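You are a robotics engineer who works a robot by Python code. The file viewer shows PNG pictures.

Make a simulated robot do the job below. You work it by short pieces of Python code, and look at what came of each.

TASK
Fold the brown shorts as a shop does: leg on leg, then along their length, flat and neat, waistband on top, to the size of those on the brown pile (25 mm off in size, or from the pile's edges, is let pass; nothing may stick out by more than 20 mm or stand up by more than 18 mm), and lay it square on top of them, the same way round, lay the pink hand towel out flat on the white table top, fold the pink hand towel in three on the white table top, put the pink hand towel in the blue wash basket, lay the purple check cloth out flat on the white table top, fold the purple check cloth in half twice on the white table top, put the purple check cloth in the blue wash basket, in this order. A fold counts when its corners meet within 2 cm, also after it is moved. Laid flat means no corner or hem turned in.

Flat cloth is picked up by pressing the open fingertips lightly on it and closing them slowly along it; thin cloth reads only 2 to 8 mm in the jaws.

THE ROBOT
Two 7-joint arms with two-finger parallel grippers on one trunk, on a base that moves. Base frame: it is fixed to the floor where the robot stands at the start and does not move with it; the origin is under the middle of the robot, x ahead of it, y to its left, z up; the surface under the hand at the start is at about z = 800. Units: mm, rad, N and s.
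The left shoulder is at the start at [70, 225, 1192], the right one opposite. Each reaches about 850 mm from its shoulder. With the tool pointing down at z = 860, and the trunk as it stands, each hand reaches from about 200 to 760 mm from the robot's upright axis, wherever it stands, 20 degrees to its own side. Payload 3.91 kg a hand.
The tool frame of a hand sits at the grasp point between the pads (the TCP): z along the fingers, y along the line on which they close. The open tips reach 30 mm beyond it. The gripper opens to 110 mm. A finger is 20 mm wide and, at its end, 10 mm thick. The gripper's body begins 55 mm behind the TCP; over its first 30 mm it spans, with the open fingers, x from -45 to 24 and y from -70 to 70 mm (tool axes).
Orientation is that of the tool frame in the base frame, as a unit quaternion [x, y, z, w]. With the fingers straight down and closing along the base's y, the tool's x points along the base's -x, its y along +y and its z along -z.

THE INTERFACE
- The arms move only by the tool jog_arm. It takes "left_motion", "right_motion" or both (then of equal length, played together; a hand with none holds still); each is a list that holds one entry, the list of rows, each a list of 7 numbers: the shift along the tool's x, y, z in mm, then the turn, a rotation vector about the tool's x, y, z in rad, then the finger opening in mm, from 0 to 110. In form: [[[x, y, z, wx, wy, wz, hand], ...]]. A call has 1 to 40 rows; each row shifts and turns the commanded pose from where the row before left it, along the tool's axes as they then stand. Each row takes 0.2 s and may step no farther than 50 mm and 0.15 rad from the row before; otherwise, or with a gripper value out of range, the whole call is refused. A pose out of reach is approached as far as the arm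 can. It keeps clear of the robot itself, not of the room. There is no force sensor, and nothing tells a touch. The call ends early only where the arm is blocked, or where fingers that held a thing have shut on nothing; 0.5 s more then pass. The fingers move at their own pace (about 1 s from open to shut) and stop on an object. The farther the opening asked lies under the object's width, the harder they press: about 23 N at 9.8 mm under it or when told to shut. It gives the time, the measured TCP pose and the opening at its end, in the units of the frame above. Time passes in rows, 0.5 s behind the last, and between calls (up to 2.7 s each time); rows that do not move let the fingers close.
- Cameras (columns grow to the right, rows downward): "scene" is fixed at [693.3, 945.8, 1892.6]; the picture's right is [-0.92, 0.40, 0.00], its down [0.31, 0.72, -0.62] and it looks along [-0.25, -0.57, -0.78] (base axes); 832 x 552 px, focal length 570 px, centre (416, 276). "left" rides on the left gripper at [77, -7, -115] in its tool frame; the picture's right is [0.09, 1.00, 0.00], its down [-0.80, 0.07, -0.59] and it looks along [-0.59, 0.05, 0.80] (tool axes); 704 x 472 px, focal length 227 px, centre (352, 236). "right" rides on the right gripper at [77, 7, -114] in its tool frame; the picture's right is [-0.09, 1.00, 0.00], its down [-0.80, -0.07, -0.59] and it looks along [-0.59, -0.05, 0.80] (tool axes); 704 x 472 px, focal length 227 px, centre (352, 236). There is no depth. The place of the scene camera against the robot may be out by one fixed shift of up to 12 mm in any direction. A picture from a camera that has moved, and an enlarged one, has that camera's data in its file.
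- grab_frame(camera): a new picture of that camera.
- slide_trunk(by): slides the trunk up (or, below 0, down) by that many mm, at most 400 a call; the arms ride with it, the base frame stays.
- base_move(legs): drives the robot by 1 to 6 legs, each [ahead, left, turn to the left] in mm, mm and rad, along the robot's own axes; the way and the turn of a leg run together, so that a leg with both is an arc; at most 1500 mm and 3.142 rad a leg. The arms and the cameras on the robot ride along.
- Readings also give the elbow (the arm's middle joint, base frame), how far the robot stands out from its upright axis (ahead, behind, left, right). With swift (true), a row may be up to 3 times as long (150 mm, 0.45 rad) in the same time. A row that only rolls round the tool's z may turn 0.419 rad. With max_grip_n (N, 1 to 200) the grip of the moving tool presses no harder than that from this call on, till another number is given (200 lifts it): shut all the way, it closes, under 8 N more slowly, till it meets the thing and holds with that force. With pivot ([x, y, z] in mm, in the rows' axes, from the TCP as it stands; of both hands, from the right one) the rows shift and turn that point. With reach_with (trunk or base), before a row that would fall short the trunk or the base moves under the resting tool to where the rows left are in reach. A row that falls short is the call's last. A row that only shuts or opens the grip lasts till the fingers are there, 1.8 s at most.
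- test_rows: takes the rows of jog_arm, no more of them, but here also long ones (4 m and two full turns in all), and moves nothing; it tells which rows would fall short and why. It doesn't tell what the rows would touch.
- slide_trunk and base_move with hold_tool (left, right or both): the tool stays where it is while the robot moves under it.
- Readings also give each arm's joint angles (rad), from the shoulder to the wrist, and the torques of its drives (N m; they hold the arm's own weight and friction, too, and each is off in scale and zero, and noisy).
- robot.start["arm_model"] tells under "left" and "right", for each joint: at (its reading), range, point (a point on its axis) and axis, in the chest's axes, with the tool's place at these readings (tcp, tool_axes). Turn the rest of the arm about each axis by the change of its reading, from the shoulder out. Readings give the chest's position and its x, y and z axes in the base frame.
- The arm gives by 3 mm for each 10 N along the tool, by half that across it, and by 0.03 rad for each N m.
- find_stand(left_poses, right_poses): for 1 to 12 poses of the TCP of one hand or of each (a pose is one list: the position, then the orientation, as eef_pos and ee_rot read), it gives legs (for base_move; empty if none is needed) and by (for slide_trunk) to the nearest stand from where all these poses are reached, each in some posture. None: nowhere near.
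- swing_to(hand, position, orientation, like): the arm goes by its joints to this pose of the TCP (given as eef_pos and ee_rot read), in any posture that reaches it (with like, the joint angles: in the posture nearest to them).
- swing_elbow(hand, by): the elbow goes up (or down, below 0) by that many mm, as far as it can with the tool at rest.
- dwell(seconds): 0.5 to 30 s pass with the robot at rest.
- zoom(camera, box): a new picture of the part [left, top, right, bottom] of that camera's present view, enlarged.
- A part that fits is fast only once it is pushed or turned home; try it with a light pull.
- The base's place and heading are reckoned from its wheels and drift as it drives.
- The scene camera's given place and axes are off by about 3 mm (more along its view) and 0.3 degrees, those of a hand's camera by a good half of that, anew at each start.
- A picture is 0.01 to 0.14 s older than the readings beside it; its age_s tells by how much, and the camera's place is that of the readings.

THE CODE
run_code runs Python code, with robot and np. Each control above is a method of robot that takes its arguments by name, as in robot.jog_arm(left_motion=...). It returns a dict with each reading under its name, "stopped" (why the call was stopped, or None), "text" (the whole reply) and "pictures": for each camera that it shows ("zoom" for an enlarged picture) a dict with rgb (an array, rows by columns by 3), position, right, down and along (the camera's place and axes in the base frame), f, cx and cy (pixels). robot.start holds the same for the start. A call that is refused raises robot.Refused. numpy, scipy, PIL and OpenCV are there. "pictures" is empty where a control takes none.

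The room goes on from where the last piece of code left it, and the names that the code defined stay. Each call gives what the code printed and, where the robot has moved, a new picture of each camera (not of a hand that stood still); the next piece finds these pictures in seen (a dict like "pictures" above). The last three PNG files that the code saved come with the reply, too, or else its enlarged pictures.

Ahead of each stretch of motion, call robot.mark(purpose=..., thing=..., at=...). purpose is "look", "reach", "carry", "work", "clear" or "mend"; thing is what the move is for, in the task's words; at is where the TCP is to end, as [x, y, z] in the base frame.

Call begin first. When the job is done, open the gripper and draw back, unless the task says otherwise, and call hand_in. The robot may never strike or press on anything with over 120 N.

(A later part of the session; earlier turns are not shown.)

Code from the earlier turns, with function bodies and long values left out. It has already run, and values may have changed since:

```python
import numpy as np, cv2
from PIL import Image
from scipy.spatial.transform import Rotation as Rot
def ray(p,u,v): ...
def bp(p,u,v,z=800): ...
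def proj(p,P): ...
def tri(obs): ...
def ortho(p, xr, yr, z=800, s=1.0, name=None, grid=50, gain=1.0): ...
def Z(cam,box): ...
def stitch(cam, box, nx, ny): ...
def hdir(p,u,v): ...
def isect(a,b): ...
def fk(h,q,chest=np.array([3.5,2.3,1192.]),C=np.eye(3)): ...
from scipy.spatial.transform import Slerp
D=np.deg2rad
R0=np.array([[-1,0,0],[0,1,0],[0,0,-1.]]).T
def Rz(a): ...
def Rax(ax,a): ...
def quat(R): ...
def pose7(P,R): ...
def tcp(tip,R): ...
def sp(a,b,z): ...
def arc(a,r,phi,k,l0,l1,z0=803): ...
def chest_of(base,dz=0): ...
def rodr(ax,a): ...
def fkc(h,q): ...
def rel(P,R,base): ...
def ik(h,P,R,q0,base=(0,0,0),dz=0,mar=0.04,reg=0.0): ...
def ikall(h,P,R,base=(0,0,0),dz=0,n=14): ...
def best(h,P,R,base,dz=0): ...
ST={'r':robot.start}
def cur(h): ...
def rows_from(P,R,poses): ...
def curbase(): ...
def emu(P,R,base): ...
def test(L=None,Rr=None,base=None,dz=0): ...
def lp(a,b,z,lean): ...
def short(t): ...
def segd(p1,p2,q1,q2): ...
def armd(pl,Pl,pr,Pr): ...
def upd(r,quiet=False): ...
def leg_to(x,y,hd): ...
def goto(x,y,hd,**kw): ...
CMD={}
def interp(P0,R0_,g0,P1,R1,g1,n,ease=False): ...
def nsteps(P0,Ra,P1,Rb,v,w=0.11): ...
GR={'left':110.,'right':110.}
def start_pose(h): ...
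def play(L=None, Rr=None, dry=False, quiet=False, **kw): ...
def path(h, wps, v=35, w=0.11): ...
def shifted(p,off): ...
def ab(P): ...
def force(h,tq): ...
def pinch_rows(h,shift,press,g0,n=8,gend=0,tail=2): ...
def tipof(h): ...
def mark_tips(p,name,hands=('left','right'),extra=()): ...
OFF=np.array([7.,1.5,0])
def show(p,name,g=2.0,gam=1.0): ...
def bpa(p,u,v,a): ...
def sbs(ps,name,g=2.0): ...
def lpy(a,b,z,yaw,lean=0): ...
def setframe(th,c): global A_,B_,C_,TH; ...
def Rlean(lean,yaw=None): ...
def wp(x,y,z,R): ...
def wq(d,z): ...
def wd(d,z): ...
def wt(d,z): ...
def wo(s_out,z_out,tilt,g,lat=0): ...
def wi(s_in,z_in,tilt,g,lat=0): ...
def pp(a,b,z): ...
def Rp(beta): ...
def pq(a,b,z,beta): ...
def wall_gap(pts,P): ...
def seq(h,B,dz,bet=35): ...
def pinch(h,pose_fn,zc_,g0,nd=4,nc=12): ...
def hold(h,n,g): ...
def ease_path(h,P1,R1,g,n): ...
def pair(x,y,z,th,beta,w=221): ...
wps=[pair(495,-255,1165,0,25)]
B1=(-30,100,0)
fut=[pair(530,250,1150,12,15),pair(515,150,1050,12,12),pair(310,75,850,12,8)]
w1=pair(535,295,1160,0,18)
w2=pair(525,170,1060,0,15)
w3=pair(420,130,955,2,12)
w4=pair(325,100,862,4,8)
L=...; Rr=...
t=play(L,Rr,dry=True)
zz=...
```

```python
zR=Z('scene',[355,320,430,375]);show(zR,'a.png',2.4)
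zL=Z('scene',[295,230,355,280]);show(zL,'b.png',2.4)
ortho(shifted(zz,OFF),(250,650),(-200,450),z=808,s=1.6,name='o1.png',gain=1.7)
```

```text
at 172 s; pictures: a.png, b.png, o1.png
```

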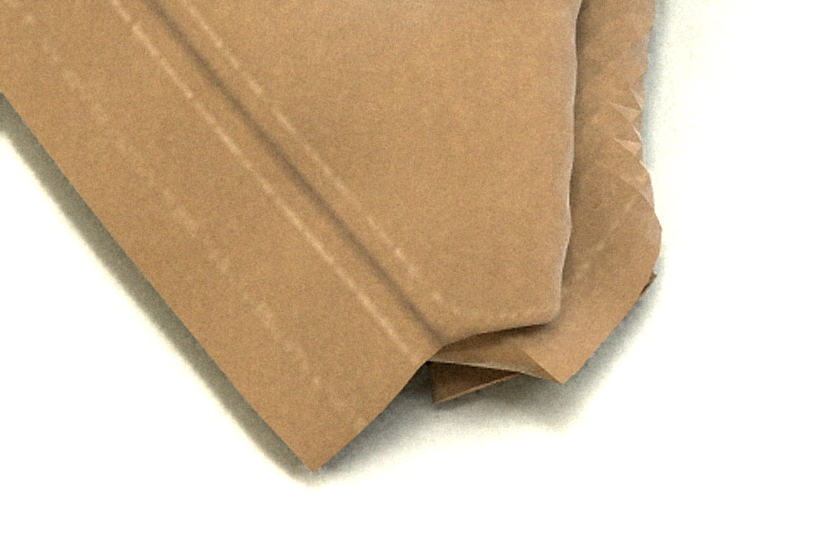

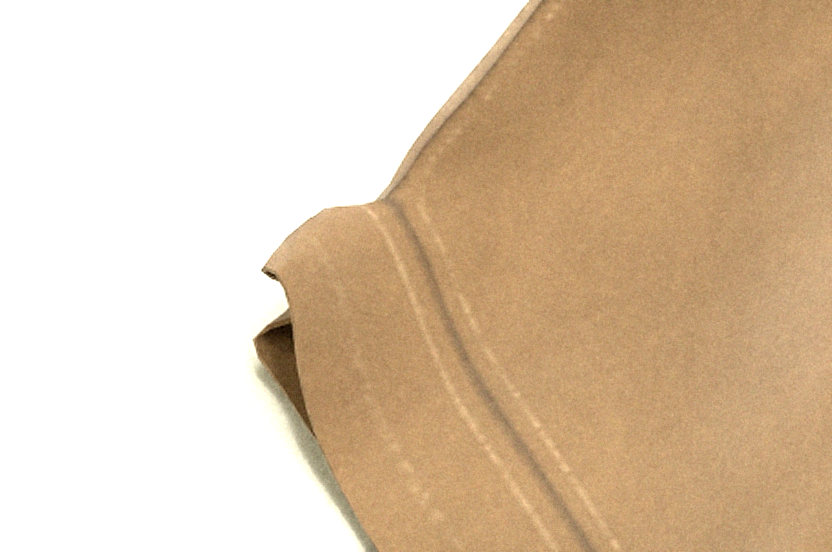

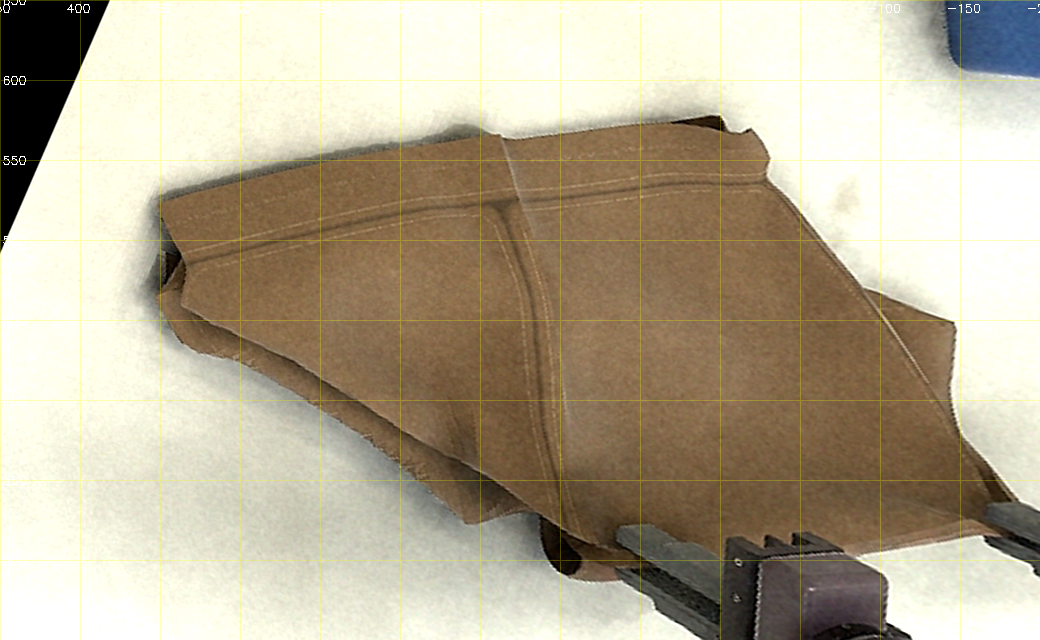

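```python
def Rside(lean,th,cam):
    # jaws close in the upright plane across heading th; lean>0: body toward the right; cam=+1 camera toward the robot, -1 away
    a=np.array([np.cos(D(th)),np.sin(D(th)),0])
    return Rax(a,lean)@Rz(th if cam>0 else th-180)@R0
def P_(x,y,z,R): return tcp([x,y,z],R),R
for cam in (1,-1):
    for h,seq_ in (('left',[P_(400,230,960,Rz(-40 if cam>0 else -130)@R0),P_(505,400,900,Rside(-45,18,cam)),P_(510,345,835,Rside(-55,18,cam))]),('right',[P_(430,-110,960,Rz(-40 if cam>0 else -130)@R0),P_(540,-100,920,Rside(42,-15,cam)),P_(555,-50,835,Rside(52,-15,cam))])):
        print(cam,h,short(test(*((seq_,None) if h=='left' else (None,seq_)))))
        q=ST['r'][h+'_joint angles']
        for s in seq_: q,e,pts=ik(h,s[0],s[1],q,curbase(),100,reg=0.01)
        print('    ',round(e),q,pts[3].round())
```

```text
1 left every row is in reach
     0 [ 1.11  0.97 -1.84  1.18 -0.23  0.77  2.38] [ 195.  560. 1206.]
1 right right hand would fall short: row 2, 3 (row 2: joint 3, 7 at its end ; short by 86.0 mm and 0.628 rad; another posture of the arm reaches the last pose)
     56 [ 1.22  0.47 -2.53  0.69  0.71  0.81 -2.96] [ 291. -251. 1183.]
-1 left every row is in reach
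     0 [ 1.31  0.91 -2.28  1.19  0.19  0.77 -0.44] [ 219.  551. 1231.]
-1 right every row is in reach
     0 [ 1.05  0.76 -1.6   1.1  -0.51  0.59 -0.87] [ 241. -317. 1176.]
at 172 s; pictures: scene
```

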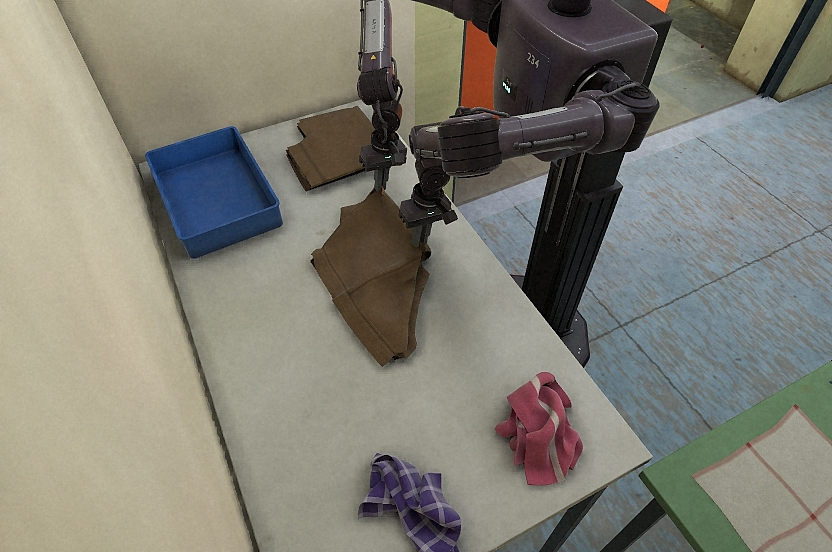

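```python
r=robot.grab_frame(camera='scene'); p=r['pictures']['scene']
show(p,'s0.png',1.0)
print(r['text'][:1500])
```

```text
taken
at 172 s; pictures: s0.png
```

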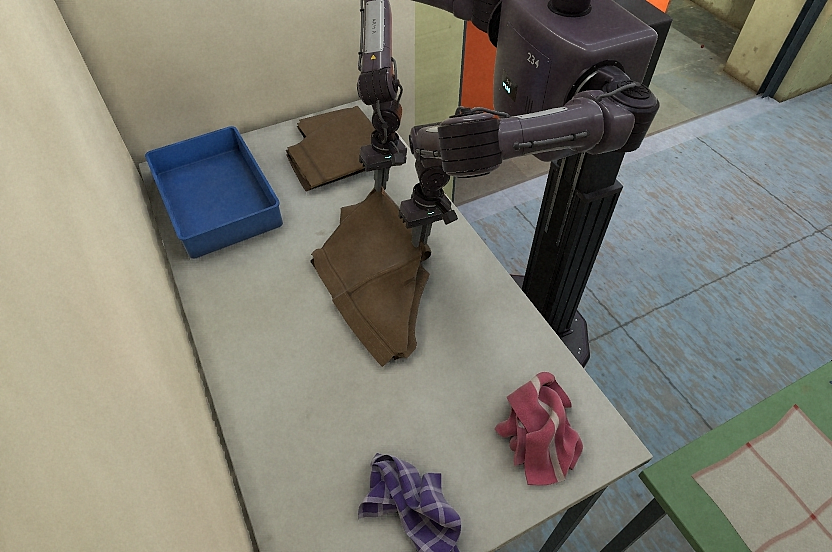

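```python
pz=Z('scene',[280,160,480,390]); show(pz,'z0.png',1.7)
for h in ('left','right'):
    q=robot.grab_frame(camera=h)['pictures'][h]; show(q,h+'.png',1.4)
print(CMD['left'],CMD['right'],GR,OFF)
```

```text
(array([320.83,  99.71, 891.71]), array([[-0.07,  0.99,  0.14],
       [ 1.  ,  0.07,  0.01],
       [-0.  ,  0.14, -0.99]])) (array([ 336.25, -120.75,  891.71]), array([[-0.07,  0.99,  0.14],
       [ 1.  ,  0.07,  0.01],
       [-0.  ,  0.14, -0.99]])) {'left': 0.0, 'right': 0.0} [7.  1.5 0. ]
at 172 s; pictures: z0.png, left.png, right.png
```

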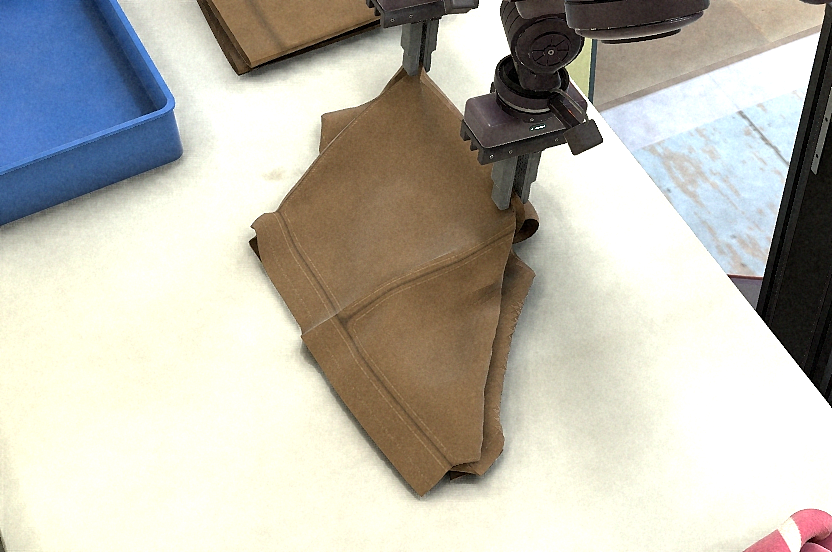

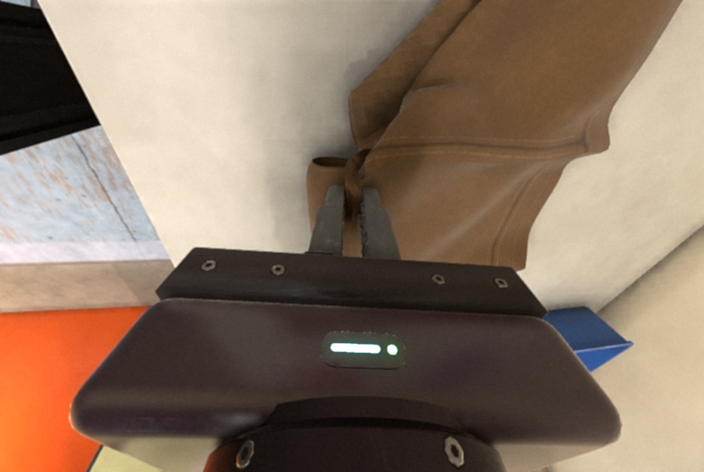

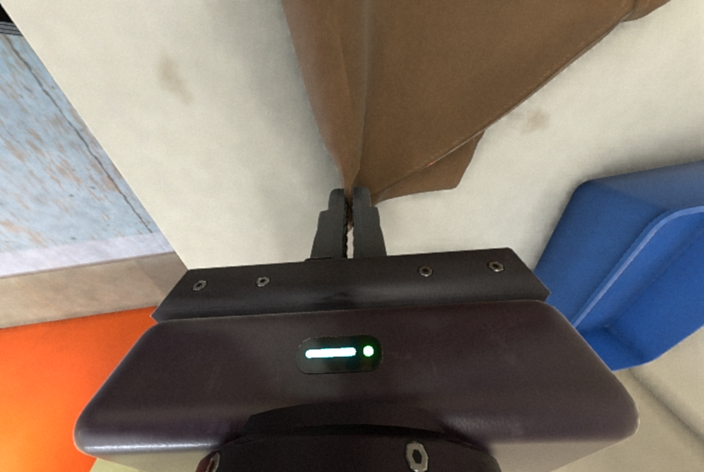

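```python
RL=Rside(-45,18,-1); RR=Rside(42,-15,-1)
Pl,Rl=CMD['left'];Pr,Rr_=CMD['right']
def mk(h,wps): return path(h,wps)
L=[(Pl,Rl,20.),(Pl,Rl,36.),(Pl,Rl,36.)]
Rr=[(Pr,Rr_,18.),(Pr,Rr_,30.),(Pr,Rr_,30.)]
Rm=Rz(-125)@R0
L+=interp(Pl,Rl,36,Pl+np.array([0,0,45]),Rl,36,2)
Rr+=interp(Pr,Rr_,30,Pr+np.array([0,0,45]),Rr_,30,2)
RmL=Rside(-15,18,-1); RmL=Slerp([0,1],Rot.from_matrix([Rl,RL]))(0.45).as_matrix()
RmR=Slerp([0,1],Rot.from_matrix([Rr_,RR]))(0.45).as_matrix()
L+=interp(L[-1][0],L[-1][1],36,*P_(400,240,950,RmL),40,6); L+=interp(L[-1][0],L[-1][1],40,*P_(505,410,895,RL),44,9,ease=True)
Rr+=interp(Rr[-1][0],Rr[-1][1],30,*P_(420,-115,950,RmR),40,6); Rr+=interp(Rr[-1][0],Rr[-1][1],40,*P_(530,-85,915,RR),44,9,ease=True)
print(len(L),len(Rr))
for ps in (L,Rr):
    print(max(np.linalg.norm(Rot.from_matrix(b[1]@a[1].T).as_rotvec()) for a,b in zip(ps,ps[1:])), max(np.linalg.norm(b[0]-a[0]) for a,b in zip(ps,ps[1:])))
print(play(L,Rr,dry=True))
P,R=Rr[-1][:2]; print('cam',P+R@np.array([77,7,-114]), 'body',[ (P+R@np.array([x,y,-55])).round() for x in (-45,24) for y in (-70,70)])
```

```text
20 20
0.11076823427266645 30.412376567048273
0.15492403109083977 22.5
every row is in reach
cam [ 578.09 -203.03 1017.33] body [array([ 485.,  -78., 1025.]), array([ 458., -179.,  931.]), array([ 552.,  -96., 1025.]), array([ 525., -196.,  931.])]
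at 172 s; pictures: scene
```

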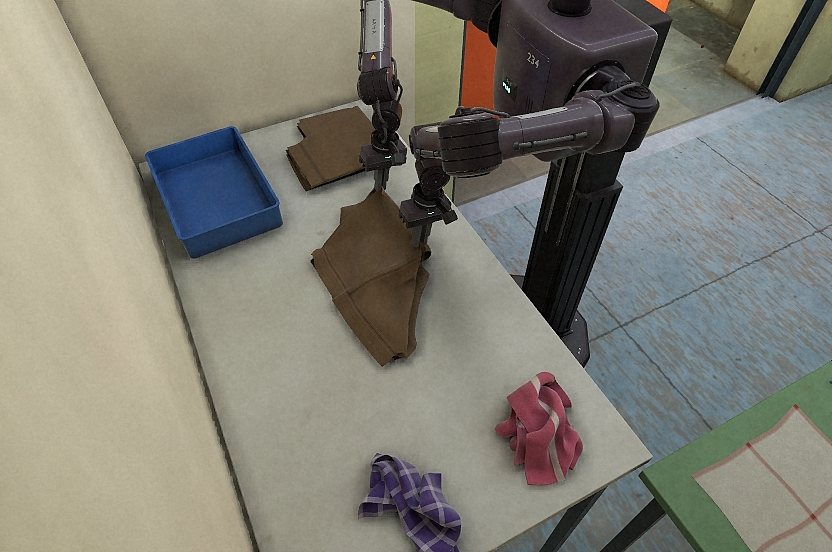

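```python
L=L[:5];Rr=Rr[:5]
L+=interp(L[-1][0],L[-1][1],36,*P_(400,240,950,RmL),40,6); L+=interp(L[-1][0],L[-1][1],40,*P_(505,410,895,RL),44,10,ease=True)
Rr+=interp(Rr[-1][0],Rr[-1][1],30,*P_(420,-115,950,RmR),40,6); Rr+=interp(Rr[-1][0],Rr[-1][1],40,*P_(530,-85,915,RR),44,10,ease=True)
robot.mark(purpose='mend',thing='brown shorts',at=[float(v) for v in L[-1][0]])
r=play(L,Rr,max_grip_n=200)
```

```text
Traceback (most recent call last):
  File "code93", line 5, in <module>
    r=play(L,Rr,max_grip_n=200)
  File "code17", line 21, in play
    r=robot.jog_arm(**args,**kw);upd(r,quiet)
Refused: row 6 steps farther than a row can; nothing moved
at 172 s; pictures: scene
```

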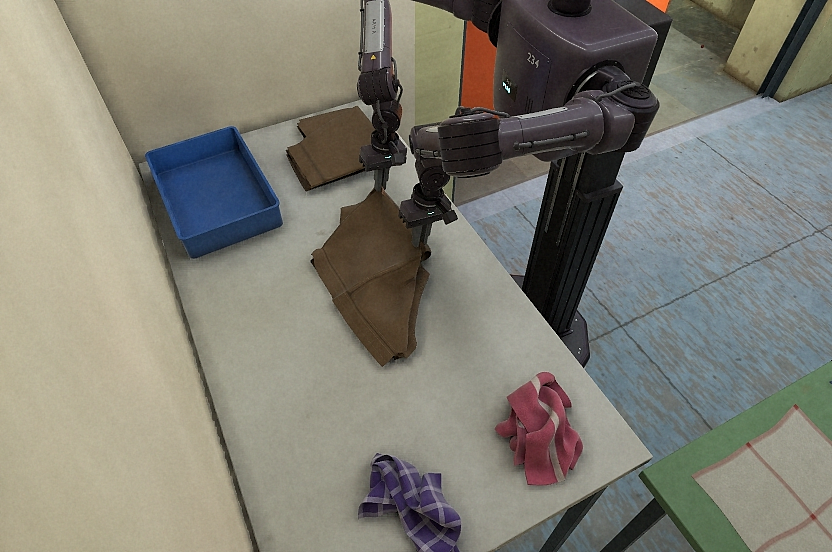

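```python
L=L[:5];Rr=Rr[:5]
L+=interp(L[-1][0],L[-1][1],36,*P_(400,240,950,RmL),40,7); L+=interp(L[-1][0],L[-1][1],40,*P_(505,410,895,RL),44,10,ease=True)
Rr+=interp(Rr[-1][0],Rr[-1][1],30,*P_(420,-115,950,RmR),40,7); Rr+=interp(Rr[-1][0],Rr[-1][1],40,*P_(530,-85,915,RR),44,10,ease=True)
def maxstep(ps): return (round(max(np.linalg.norm(Rot.from_matrix(b[1]@a[1].T).as_rotvec()) for a,b in zip(ps,ps[1:])),3), round(max(np.linalg.norm(b[0]-a[0]) for a,b in zip(ps,ps[1:])),1))
print(maxstep(L),maxstep(Rr))
robot.mark(purpose='mend',thing='brown shorts',at=[float(v) for v in L[-1][0]])
r=play(L,Rr,max_grip_n=200)
```

```text
(np.float64(0.099), np.float64(27.2)) (np.float64(0.139), np.float64(22.5))
t 178.8 stopped: None base [-32.1  97.9   0.6] chest z 1291.3
  left tip [505.8 409.6 894.5] g 42.1 elb [180.0, 586.0, 1278.0] q [1.56, 1.114, -2.192, 1.36, -0.393, 0.73, -0.731]
  right tip [531.  -85.5 914. ] g 45.0 elb [218.0, -365.0, 1248.0] q [1.349, 0.984, -1.74, 1.47, -0.681, 0.436, -0.731]
    left err [ 1.  -0.4 -0.5] [-0.   0.4  0. ]
    right err [ 1.1 -0.4 -0.9] [-0.3  0.   0.2]
at 179 s; pictures: scene, right, left
```

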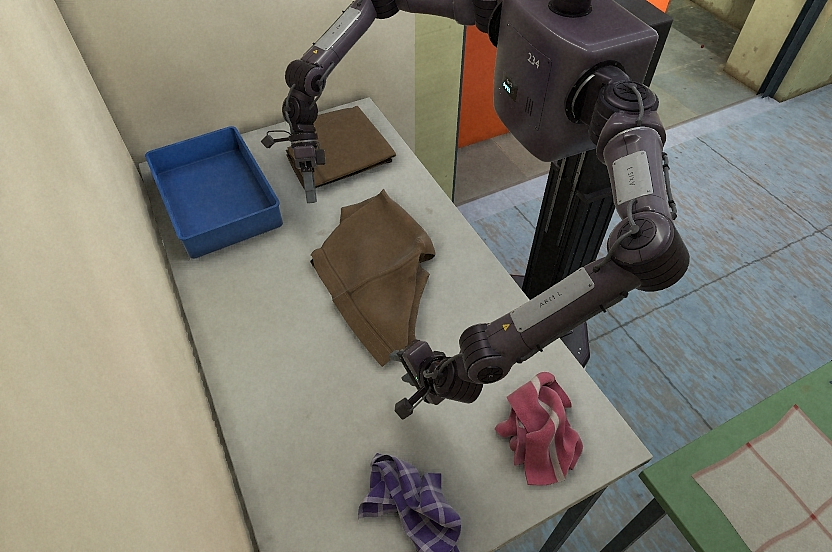

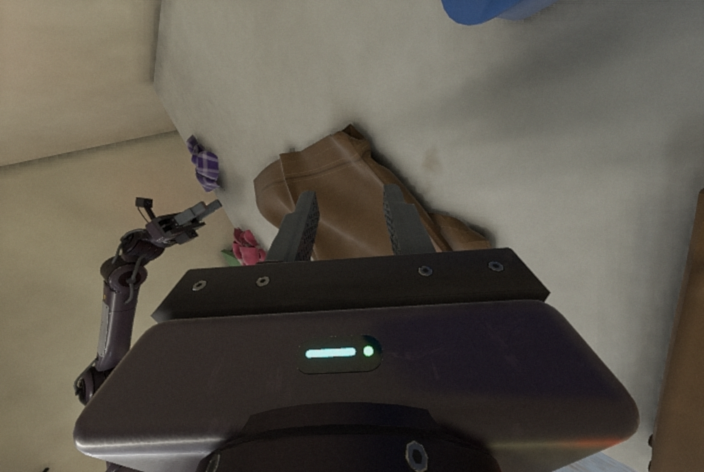

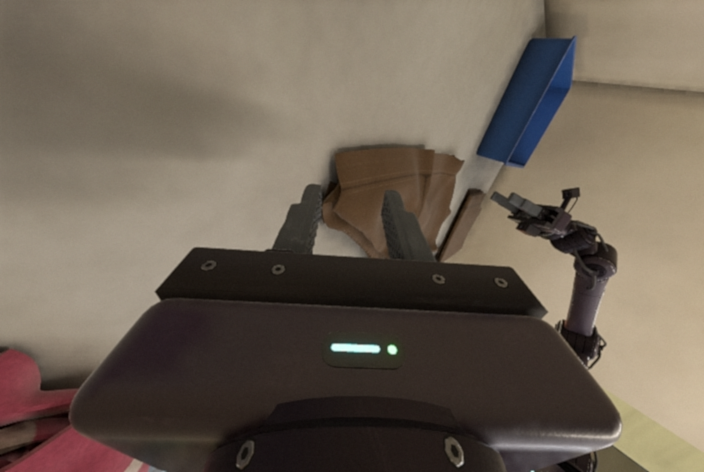

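```python
zl=Z('left',[290,120,470,240]); zr=Z('right',[280,100,460,220]); zs=Z('scene',[290,220,450,380])
show(zl,'zl.png',2.4);show(zr,'zr.png',2.4);show(zs,'zs.png',1.9)
print(zl['rgb'].shape,zr['rgb'].shape,zs['rgb'].shape)
```

```text
(472, 704, 3) (472, 704, 3) (552, 832, 3)
at 179 s; pictures: zl.png, zr.png, zs.png
```

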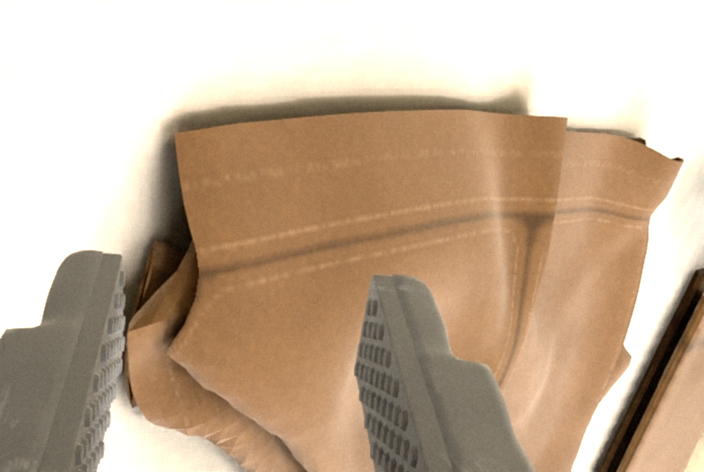

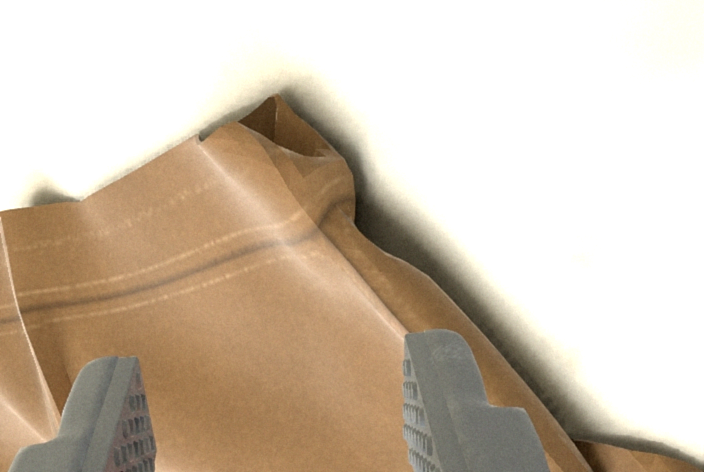

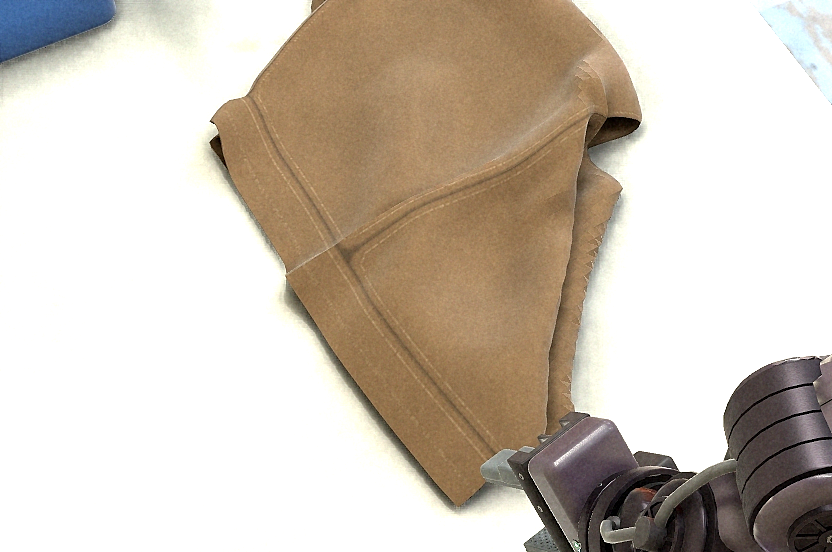

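```python
S=shifted(zs,OFF)
mark_tips(S,'mt.png')
for n,o in dict(Rc=[(zl,176,133),(S,459,505)],Rbase=[(zl,199,275),(shifted(pz,OFF),449,467)],ctr=[(zl,567,118),(S,285,272)],ctrbase=[(zl,545,217),(S,342,246)],Lc=[(zl,683,160),(S,211,121)],Lc2=[(zr,330,157),(S,211,121)],Llow=[(zr,276,95),(S,210,143)],Lbase=[(zr,353,200),(S,248,96)],Lhump=[(zr,235,123),(S,218,135)]).items():
    print(n,tri(o))
show(zl,'zl.png',1.5);show(zr,'zr.png',1.5)
```

```text
Rc (array([522.97, 351.32, 806.91]), [np.float64(1.7), np.float64(1.7)])
Rbase (array([489.83, 341.2 , 820.68]), [np.float64(0.6), np.float64(0.6)])
ctr (array([568.23, 146.29, 822.08]), [np.float64(1.7), np.float64(1.7)])
ctrbase (array([527.76, 147.82, 831.73]), [np.float64(2.2), np.float64(2.2)])
Lc (array([574.98,   3.85, 830.53]), [np.float64(0.8), np.float64(0.8)])
Lc2 (array([566.44, -16.68, 808.16]), [np.float64(5.1), np.float64(5.1)])
Llow (array([579.67,   1.34, 805.59]), [np.float64(1.6), np.float64(1.6)])
Lbase (array([544.64, -24.23, 812.62]), [np.float64(4.4), np.float64(4.4)])
Lhump (array([574.79,   7.9 , 818.75]), [np.float64(2.7), np.float64(2.7)])
at 179 s; pictures: mt.png, zl.png, zr.png
```

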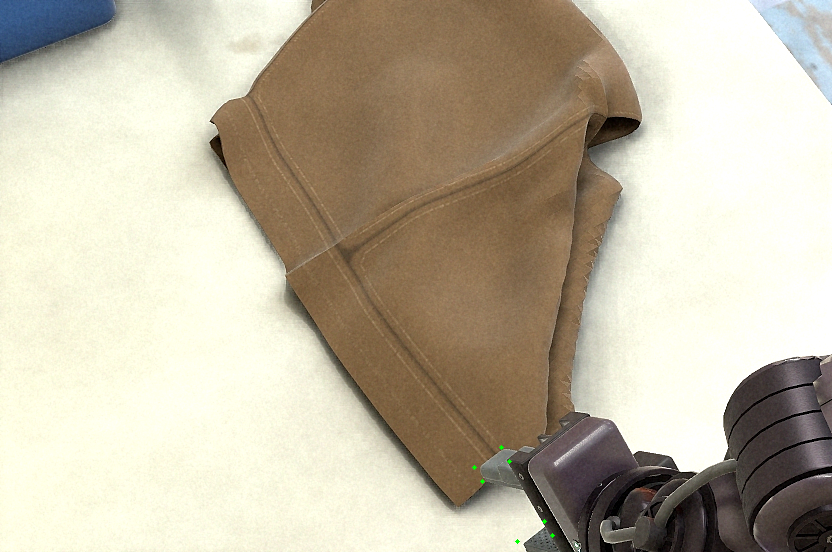

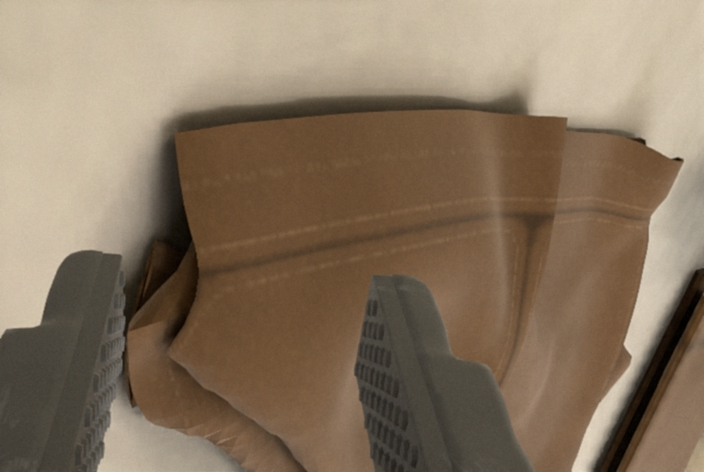

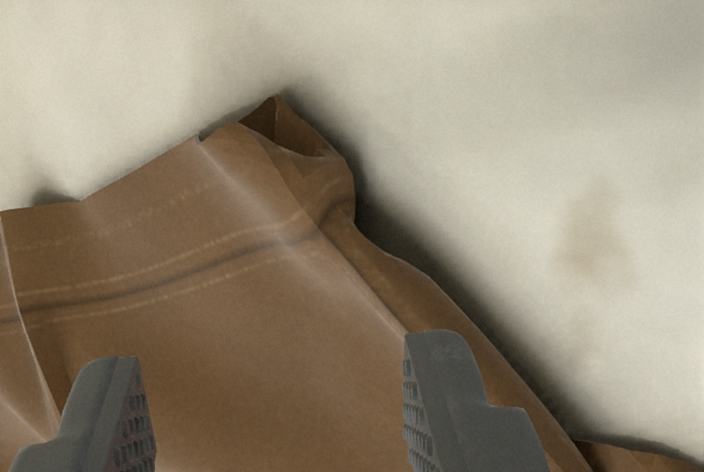

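```python
print('Lc in zr',proj(zr,np.array([574.98,3.85,830.53])), 'bunch', bp(shifted(pz,OFF),449,479,803), bp(zl,155,240,803))
def lowfinger(X,R,g):
    # pose whose lower finger's inner tip edge is at X
    yd=R[:,1]*(1 if R[2,1]<0 else -1)
    return tcp(np.array(X,float)-yd*g/2,R),R
def bodyz(P,R): return min((P+R@np.array([x,y,z]))[2] for x in (-45,24) for y in (-70,70) for z in (-55,-85))
RL=Rside(-60,17,-1); RR=Rside(46,-10,-1)
nL=np.array([np.sin(D(17)),-np.cos(D(17)),0]); nR=np.array([np.sin(D(10)),np.cos(D(10)),0])
EL=np.array([504,345.3,0]); ER=np.array([558,-20,0])
pL=lowfinger(EL-24*nL+[0,0,814],RL,56); pR=lowfinger(ER-30*nR+[0,0,818],RR,50)
print(pL[0],bodyz(*pL),pR[0],bodyz(*pR),'camR',pR[0]+RR@np.array([77,7,-114]),'camL',pL[0]+RL@np.array([77,-7,-115]))
L=ease_path('left',*pL,56,6);Rr=ease_path('right',*pR,50,6)
print(play(L,Rr,dry=True))
```

```text
Lc in zr [217.51 139.09] bunch [491.72 342.8  803.  ] [493.2  344.73 803.  ]
[493.48 379.71 853.25] 820.1269330410537 [552.06 -53.69 856.82] 844.6756704737754 camR [ 612.8  -152.61  930.98] camL [536.97 500.81 904.69]
left hand would fall short: row 3, 4, 5, 6 (row 3: the arm is stretched; short by 61.0 mm and 0.279 rad; no clear posture reaches the last pose from here; it does with the base 450.0 mm ahead and 0.0 to the left)
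at 179 s; pictures: scene
```

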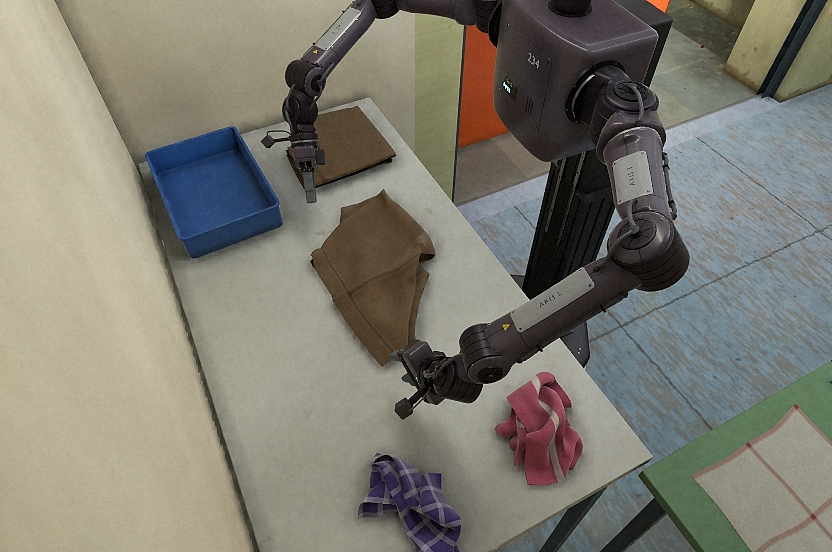

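```python
print(CMD, cur('left')[0],cur('right')[0])
```

```text
{'left': (array([320.83,  99.71, 891.71]), array([[-0.07,  0.99,  0.14],
       [ 1.  ,  0.07,  0.01],
       [-0.  ,  0.14, -0.99]])), 'right': (array([ 336.25, -120.75,  891.71]), array([[-0.07,  0.99,  0.14],
       [ 1.  ,  0.07,  0.01],
       [-0.  ,  0.14, -0.99]]))} [499.4 429.8 915.7] [ 525.9 -104.8  936.4]
at 179 s; pictures: none, as the robot has not moved
```

```python
CMD['left']=P_(505,410,895,Rside(-45,18,-1)); CMD['right']=P_(530,-85,915,Rside(42,-15,-1))
_play0=play
def play(L=None,Rr=None,dry=False,quiet=False,**kw):
    if not dry and L is not None and Rr is not None and len(L)!=len(Rr):
        n=max(len(L),len(Rr)); L=L+[L[-1]]*(n-len(L)); Rr=Rr+[Rr[-1]]*(n-len(Rr))
    r=_play0(L,Rr,dry=dry,quiet=quiet,**kw)
    if not dry:
        for h,ps in (('left',L),('right',Rr)):
            if ps is not None:
                if r.get('stopped'): CMD.pop(h,None)
                else: CMD[h]=(np.asarray(ps[-1][0],float),ps[-1][1])
    return r
L=ease_path('left',*pL,56,5);Rr=ease_path('right',*pR,50,5)
print(maxstep(L),maxstep(Rr))
print(play(L,Rr,dry=True))
```

```text
(np.float64(0.065), np.float64(20.0)) (np.float64(0.028), np.float64(24.5))
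every row is in reach
at 179 s; pictures: scene
```

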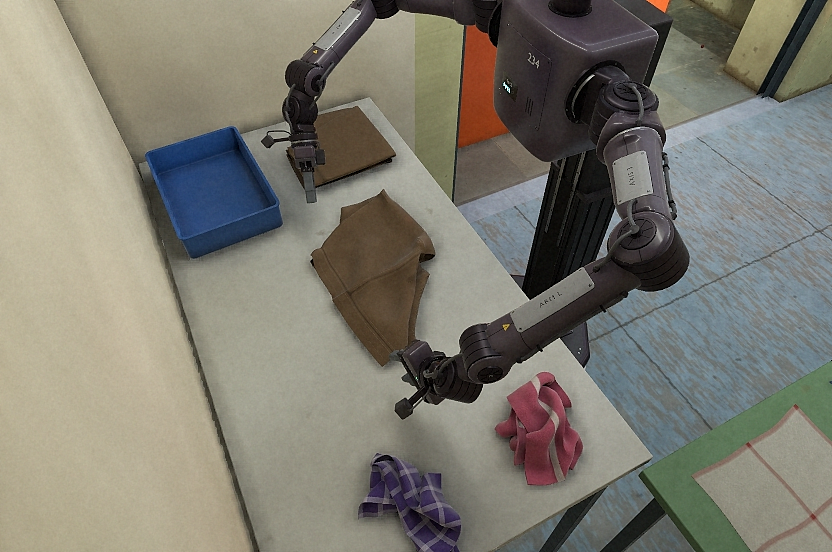

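```python
EL=np.array([507,346.3,0]); pL=lowfinger(EL-24*nL+[0,0,814],RL,56)
L=ease_path('left',*pL,56,5)
robot.mark(purpose='reach',thing='brown shorts',at=[float(v) for v in L[-1][0]])
r=play(L,Rr)
zl=Z('left',[262,120,442,240]); zr=Z('right',[280,120,460,240])
show(zl,'zl.png',1.8);show(zr,'zr.png',1.8)
```

```text
t 180.4 stopped: None base [-32.1  97.9   0.6] chest z 1291.3
  left tip [504.2 355.4 838. ] g 54.4 elb [194.0, 565.0, 1208.0] q [1.133, 0.988, -1.976, 1.164, 0.007, 0.878, -0.635]
  right tip [555.7 -32.4 835.6] g 49.0 elb [263.0, -304.0, 1198.0] q [1.19, 0.703, -1.763, 1.119, -0.536, 0.564, -0.831]
    left err [ 0.2 -0.4 -0.2] [-0.1  0.2 -0. ]
    right err [-0.2  0.1 -0.4] [-0.  -0.3  0. ]
at 180 s; pictures: scene, right, left, zl.png, zr.png
```

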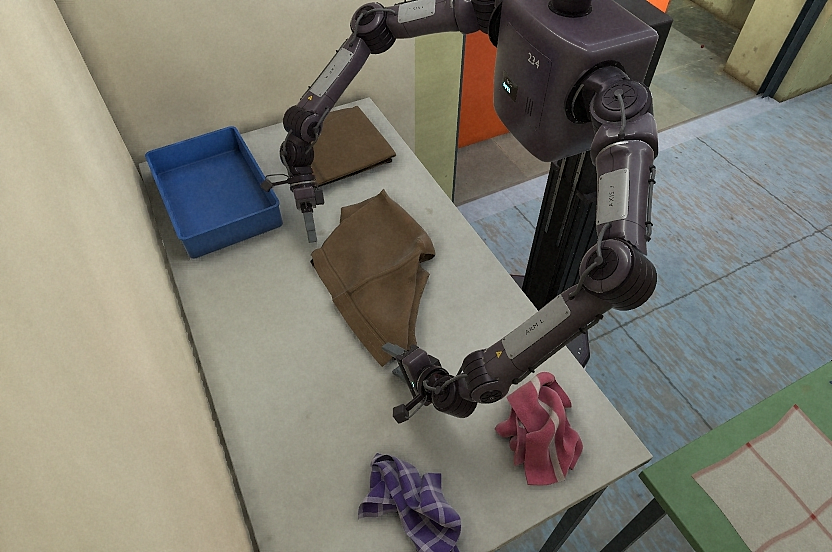

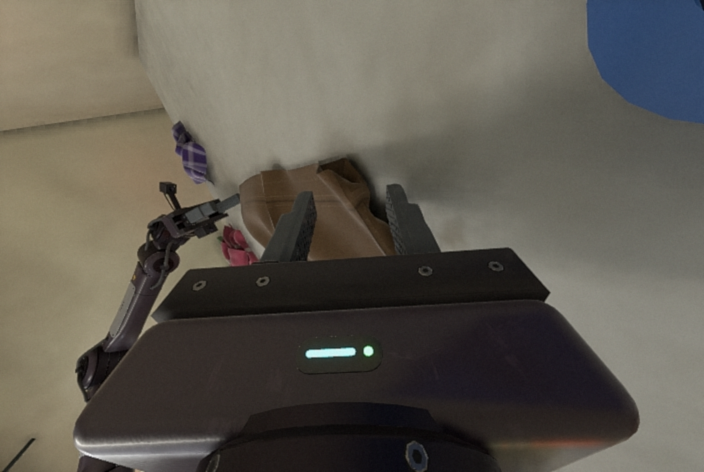

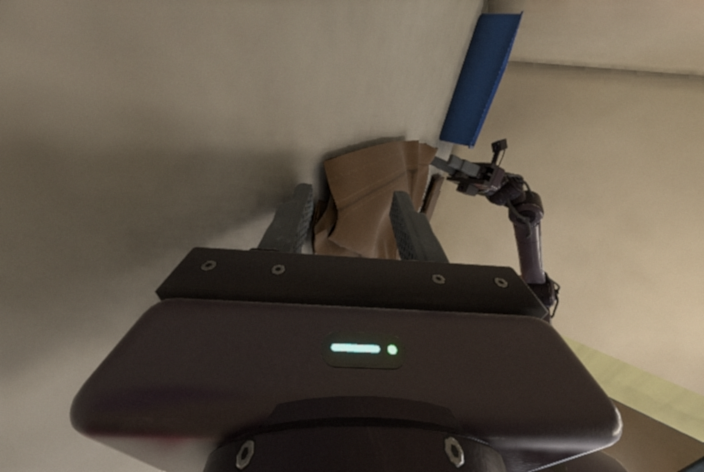

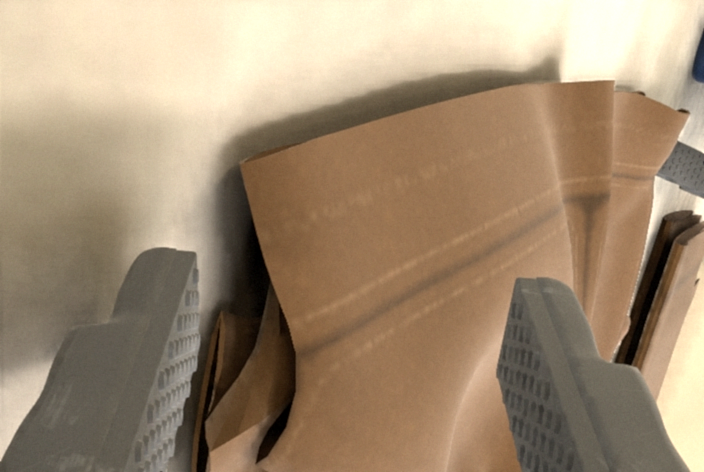

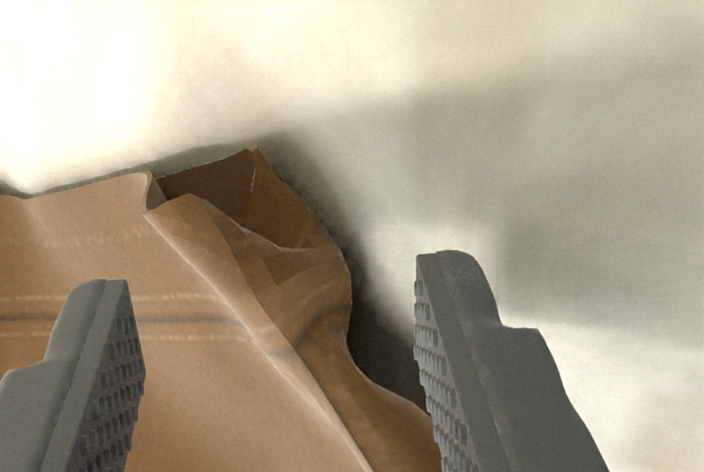

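```python
print({k:(np.round(v,3) if k!='rgb' else None) for k,v in zl.items() if k in('f','cx','cy')},{k:zr[k] for k in('f','cx','cy')})
def recam(pnow,h,P,R,box_now,box_old):
    Pn,Rn=cur(h);T=R@Rn.T
    q=dict(pnow);q['position']=P+T@(np.array(pnow['position'])-Pn)
    for k in('right','down','along'):q[k]=T@np.array(pnow[k])
    s=704/180
    q['cx']=pnow['cx']+(box_now[0]-box_old[0])*s;q['cy']=pnow['cy']+(box_now[1]-box_old[1])*s
    return q
E=lambda v:Rot.from_rotvec(D(np.array(v))).as_matrix()
zl0=recam(zl,'left',np.array([499.4,429.8,915.7]),E([0,0.4,0])@Rside(-45,18,-1),[262,120],[290,120])
zr0=recam(zr,'right',np.array([525.9,-104.8,936.4]),E([-0.3,0,0.2])@Rside(42,-15,-1),[280,120],[280,100])
for n,o in dict(Rc=[(zl,242,163),(zl0,176,133)],Rc3=[(zl,242,163),(zl0,176,133),(S,459,505)],Rbase=[(zl,298,360),(zl0,199,275)],bunch=[(zl,220,310),(zl0,155,240)],
   Llow=[(zr,254,148),(zr0,276,95)],Lseam=[(zr,320,250),(zr0,330,157)],Lhump=[(zr,190,195),(zr0,235,123)],Lhump2=[(zr,147,213),(zr0,200,142)],Lbase=[(zr,350,290),(zr0,353,200)],Lside=[(zr,365,375),(zr0,385,245)]).items():
    print(n,tri(o))
zr2=Z('right',[295,145,395,225]);show(zr2,'zr2.png',2.2)
```

```text
{'f': np.float64(886.3), 'cx': np.float64(352.0), 'cy': np.float64(455.0)} {'f': 886.3, 'cx': 281.6, 'cy': 455.0}
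Rc (array([524.17, 349.69, 805.01]), [np.float64(0.1), np.float64(0.1)])
Rc3 (array([523.23, 350.66, 806.01]), [np.float64(1.2), np.float64(1.0), np.float64(2.1)])
Rbase (array([489.47, 344.1 , 823.36]), [np.float64(0.2), np.float64(0.2)])
bunch (array([492.77, 343.13, 801.82]), [np.float64(0.3), np.float64(0.3)])
Llow (array([581.83,  -2.56, 808.78]), [np.float64(0.0), np.float64(0.0)])
Lseam (array([562.18, -20.4 , 812.13]), [np.float64(0.1), np.float64(0.1)])
Lhump (array([578.03,  -3.36, 828.25]), [np.float64(0.2), np.float64(0.2)])
Lhump2 (array([575.68,   7.55, 832.78]), [np.float64(0.7), np.float64(0.7)])
Lbase (array([547.55, -13.08, 798.63]), [np.float64(0.1), np.float64(0.1)])
Lside (array([536.9 , -32.78, 814.97]), [np.float64(2.0), np.float64(2.0)])
at 180 s; pictures: zr2.png
```

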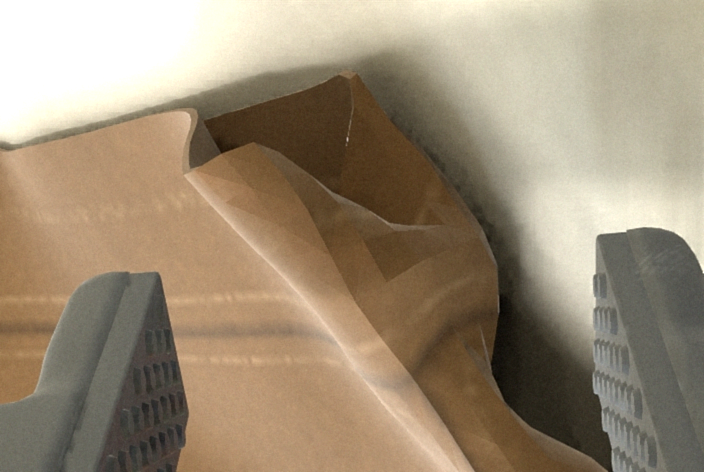

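```python
def curve3d(pa,pts,pb,poly,zs=np.arange(795,850,0.5)):
    poly=np.array(poly,float);dense=np.concatenate([np.linspace(a,b,60) for a,b in zip(poly,poly[1:])])
    for u,v in pts:
        X=np.array([bp(pa,u,v,z) for z in zs]);uv=proj(pb,X)
        d=np.min(np.linalg.norm(uv[:,None]-dense[None],axis=2),axis=1);i=d.argmin()
        print((u,v),X[i].round(1),d[i].round(1))
zr3=Z('right',[330,160,450,260]);show(zr3,'zr3.png',2.0)
curve3d(zr,[(335,240),(350,275),(351,300),(347,340),(355,365),(372,382),(400,397),(428,413)],zr0,[(276,95),(310,130),(340,157),(353,185),(355,222),(368,238),(385,248),(425,272),(500,350),(575,435)])
print('ridge');curve3d(zr,[(147,213),(200,265),(250,328),(300,390),(340,440),(365,470)],zr0,[(200,142),(250,190),(300,245),(350,295),(405,340),(480,410)])
ortho(shifted(seen['scene'],OFF),(280,640),(-180,400),z=812,s=1.4,name='o.png',gain=1.7);
```

```text
(335, 240) [561.  -16.2 803.5] 0.2
(350, 275) [552.8 -17.3 802. ] 0.1
(351, 300) [546.3 -15.2 801. ] 0.1
(347, 340) [543.5 -25.1 813.5] 0.1
(355, 365) [541.4 -32.  819. ] 0.2
(372, 382) [537.7 -35.  818. ] 0.2
(400, 397) [532.7 -37.7 813.5] 0.3
(428, 413) [527.  -40.1 808.5] 0.3
ridge
(147, 213) [574.9   8.6 831.5] 0.5
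(200, 265) [561.8   3.3 825.5] 0.4
(250, 328) [547.4  -5.7 823. ] 0.5
(300, 390) [533.  -14.9 820.5] 0.3
(340, 440) [522.8 -24.7 820.5] 0.4
(365, 470) [517.4 -31.4 821. ] 0.4
at 180 s; pictures: zr3.png, o.png
```

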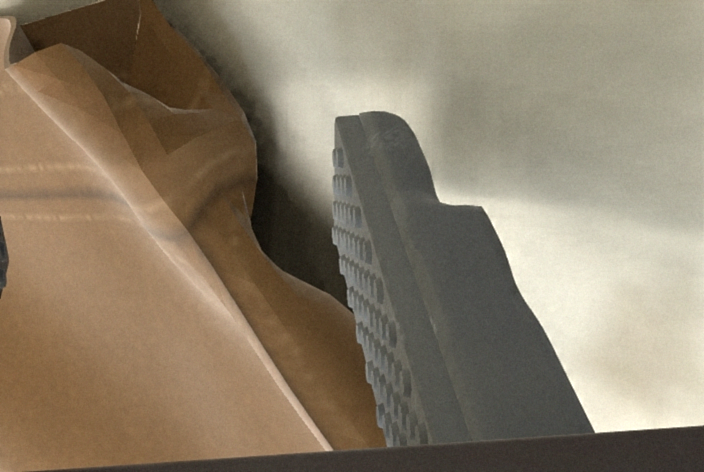

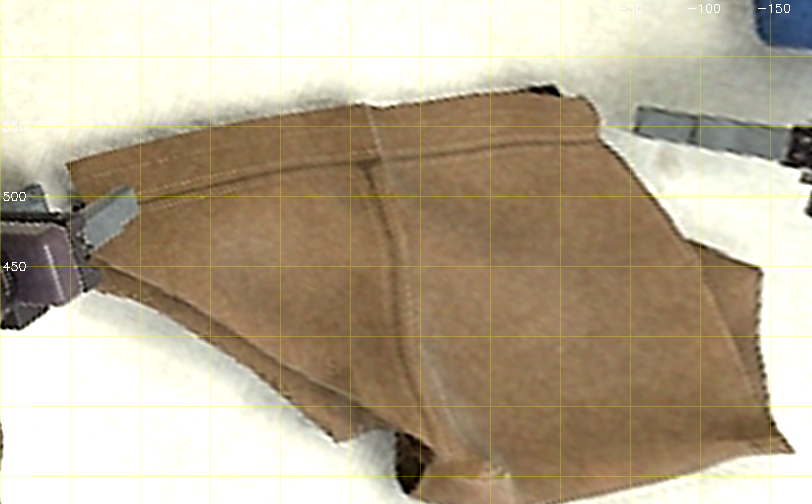

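```python
print('under layer');curve3d(zl,[(207,422),(230,385),(255,345),(266,305),(271,287)],zl0,[(130,330),(150,300),(175,272),(192,243)])
print('band edge');curve3d(zl,[(242,163),(255,225),(272,285),(290,335),(298,360),(295,400)],zl0,[(176,133),(182,195),(193,243),(199,275),(195,300),(170,350)])
def draw(p,name,pts,g=1.8,col=(0,255,0)):
    im=np.clip(p['rgb']*g,0,255).astype(np.uint8).copy()
    for X in pts:
        u=proj(p,np.array(X,float));cv2.circle(im,(int(u[0]),int(u[1])),3,col,-1)
    Image.fromarray(im).save(name)
e=np.array([np.cos(D(12)),np.sin(D(12)),0]);n=np.array([e[1],-e[0],0])
c=np.array([504.5,346.5,807.5])
draw(zl,'zl.png',[c+e*a+n*b for a in(-10,0,10) for b in(0,8,16)])
```

```text
under layer
(207, 422) [468.2 344.1 804.5] 0.3
(230, 385) [477.8 342.5 807.5] 0.2
(255, 345) [486.9 337.9 809. ] 0.2
(266, 305) [494.5 331.6 806. ] 2.0
(271, 287) [498.  328.4 804.5] 15.6
band edge
(242, 163) [524.2 349.7 805. ] 0.5
(255, 225) [513.4 348.  809.5] 0.4
(272, 285) [502.3 344.6 814. ] 0.4
(290, 335) [493.5 343.6 820. ] 0.1
(298, 360) [489.  343.5 823. ] 0.1
(295, 400) [481.1 344.8 825. ] 0.0
at 180 s; pictures: zl.png
```

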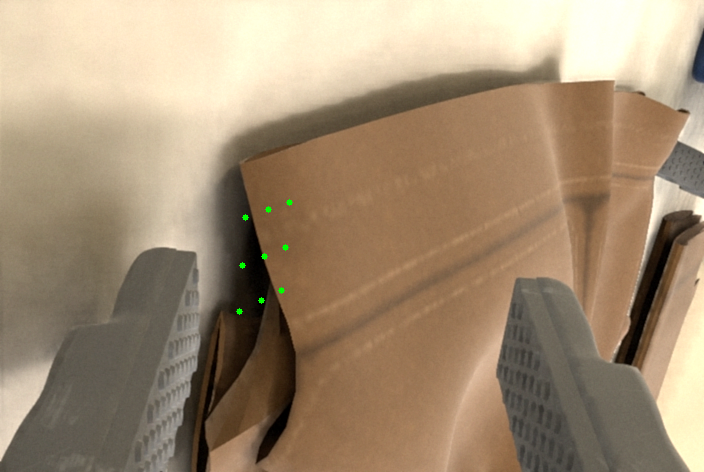

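```python
RL=Rside(-60,13,-1); eL=np.array([np.cos(D(13)),np.sin(D(13)),0]); nL=np.array([eL[1],-eL[0],0])
c=np.array([503.,345.0,0])
L=path('left',[(*lowfinger(c-10*nL+[0,0,807.6],RL,56),56,4),(*lowfinger(c-3*nL+[0,0,807.3],RL,56),56,2),(*lowfinger(c+6*nL+[0,0,807.5],RL,56),56,3),(*lowfinger(c+15*nL+3*eL+[0,0,811],RL,56),56,3)])
RR=Rz(118)@R0   # closing along heading 28, camera on the outer side
print(RR[:,1],RR[:,0],min(bodyz(P,R) for P,R,g in L))
Rm=Slerp([0,1],Rot.from_matrix([CMD['right'][1],RR]))(0.55).as_matrix()
Rr=path('right',[(*P_(547,-42,852,Rm),30,6),(*P_(545.5,-29.5,838,RR),22,6)])
print(maxstep(L),maxstep(Rr),play(L,Rr,dry=True))
robot.mark(purpose='reach',thing='brown shorts',at=[float(v) for v in L[-1][0]])
r=play(L,Rr)
zl1=Z('left',[262,120,442,240]); zr1=Z('right',[260,120,440,240])
show(zl1,'zl.png',1.8);show(zr1,'zr.png',1.8)
```

```text
[-0.88 -0.47  0.  ] [ 0.47 -0.88  0.  ] 813.4269330410535
(np.float64(0.017), np.float64(3.9)) (np.float64(0.109), np.float64(4.3)) every row is in reach
t 184.1 stopped: None base [-32.1  97.9   0.7] chest z 1291.3
  left tip [512.9 317.7 834.4] g 56.9 elb [214.0, 548.0, 1202.0] q [1.152, 0.899, -1.986, 1.136, -0.023, 0.873, -0.653]
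  right tip [546.6 -30.  836.7] g 22.0 elb [323.0, -195.0, 1222.0] q [1.34, 0.302, -1.726, 0.972, -1.257, -0.065, 0.195]
    left err [ 0.4  0.3 -0.8] [0.1 0.  0.1]
    right err [ 1.  -0.4 -1.3] [-0.1 -0.2  0.2]
at 184 s; pictures: scene, right, left, zl.png, zr.png
```

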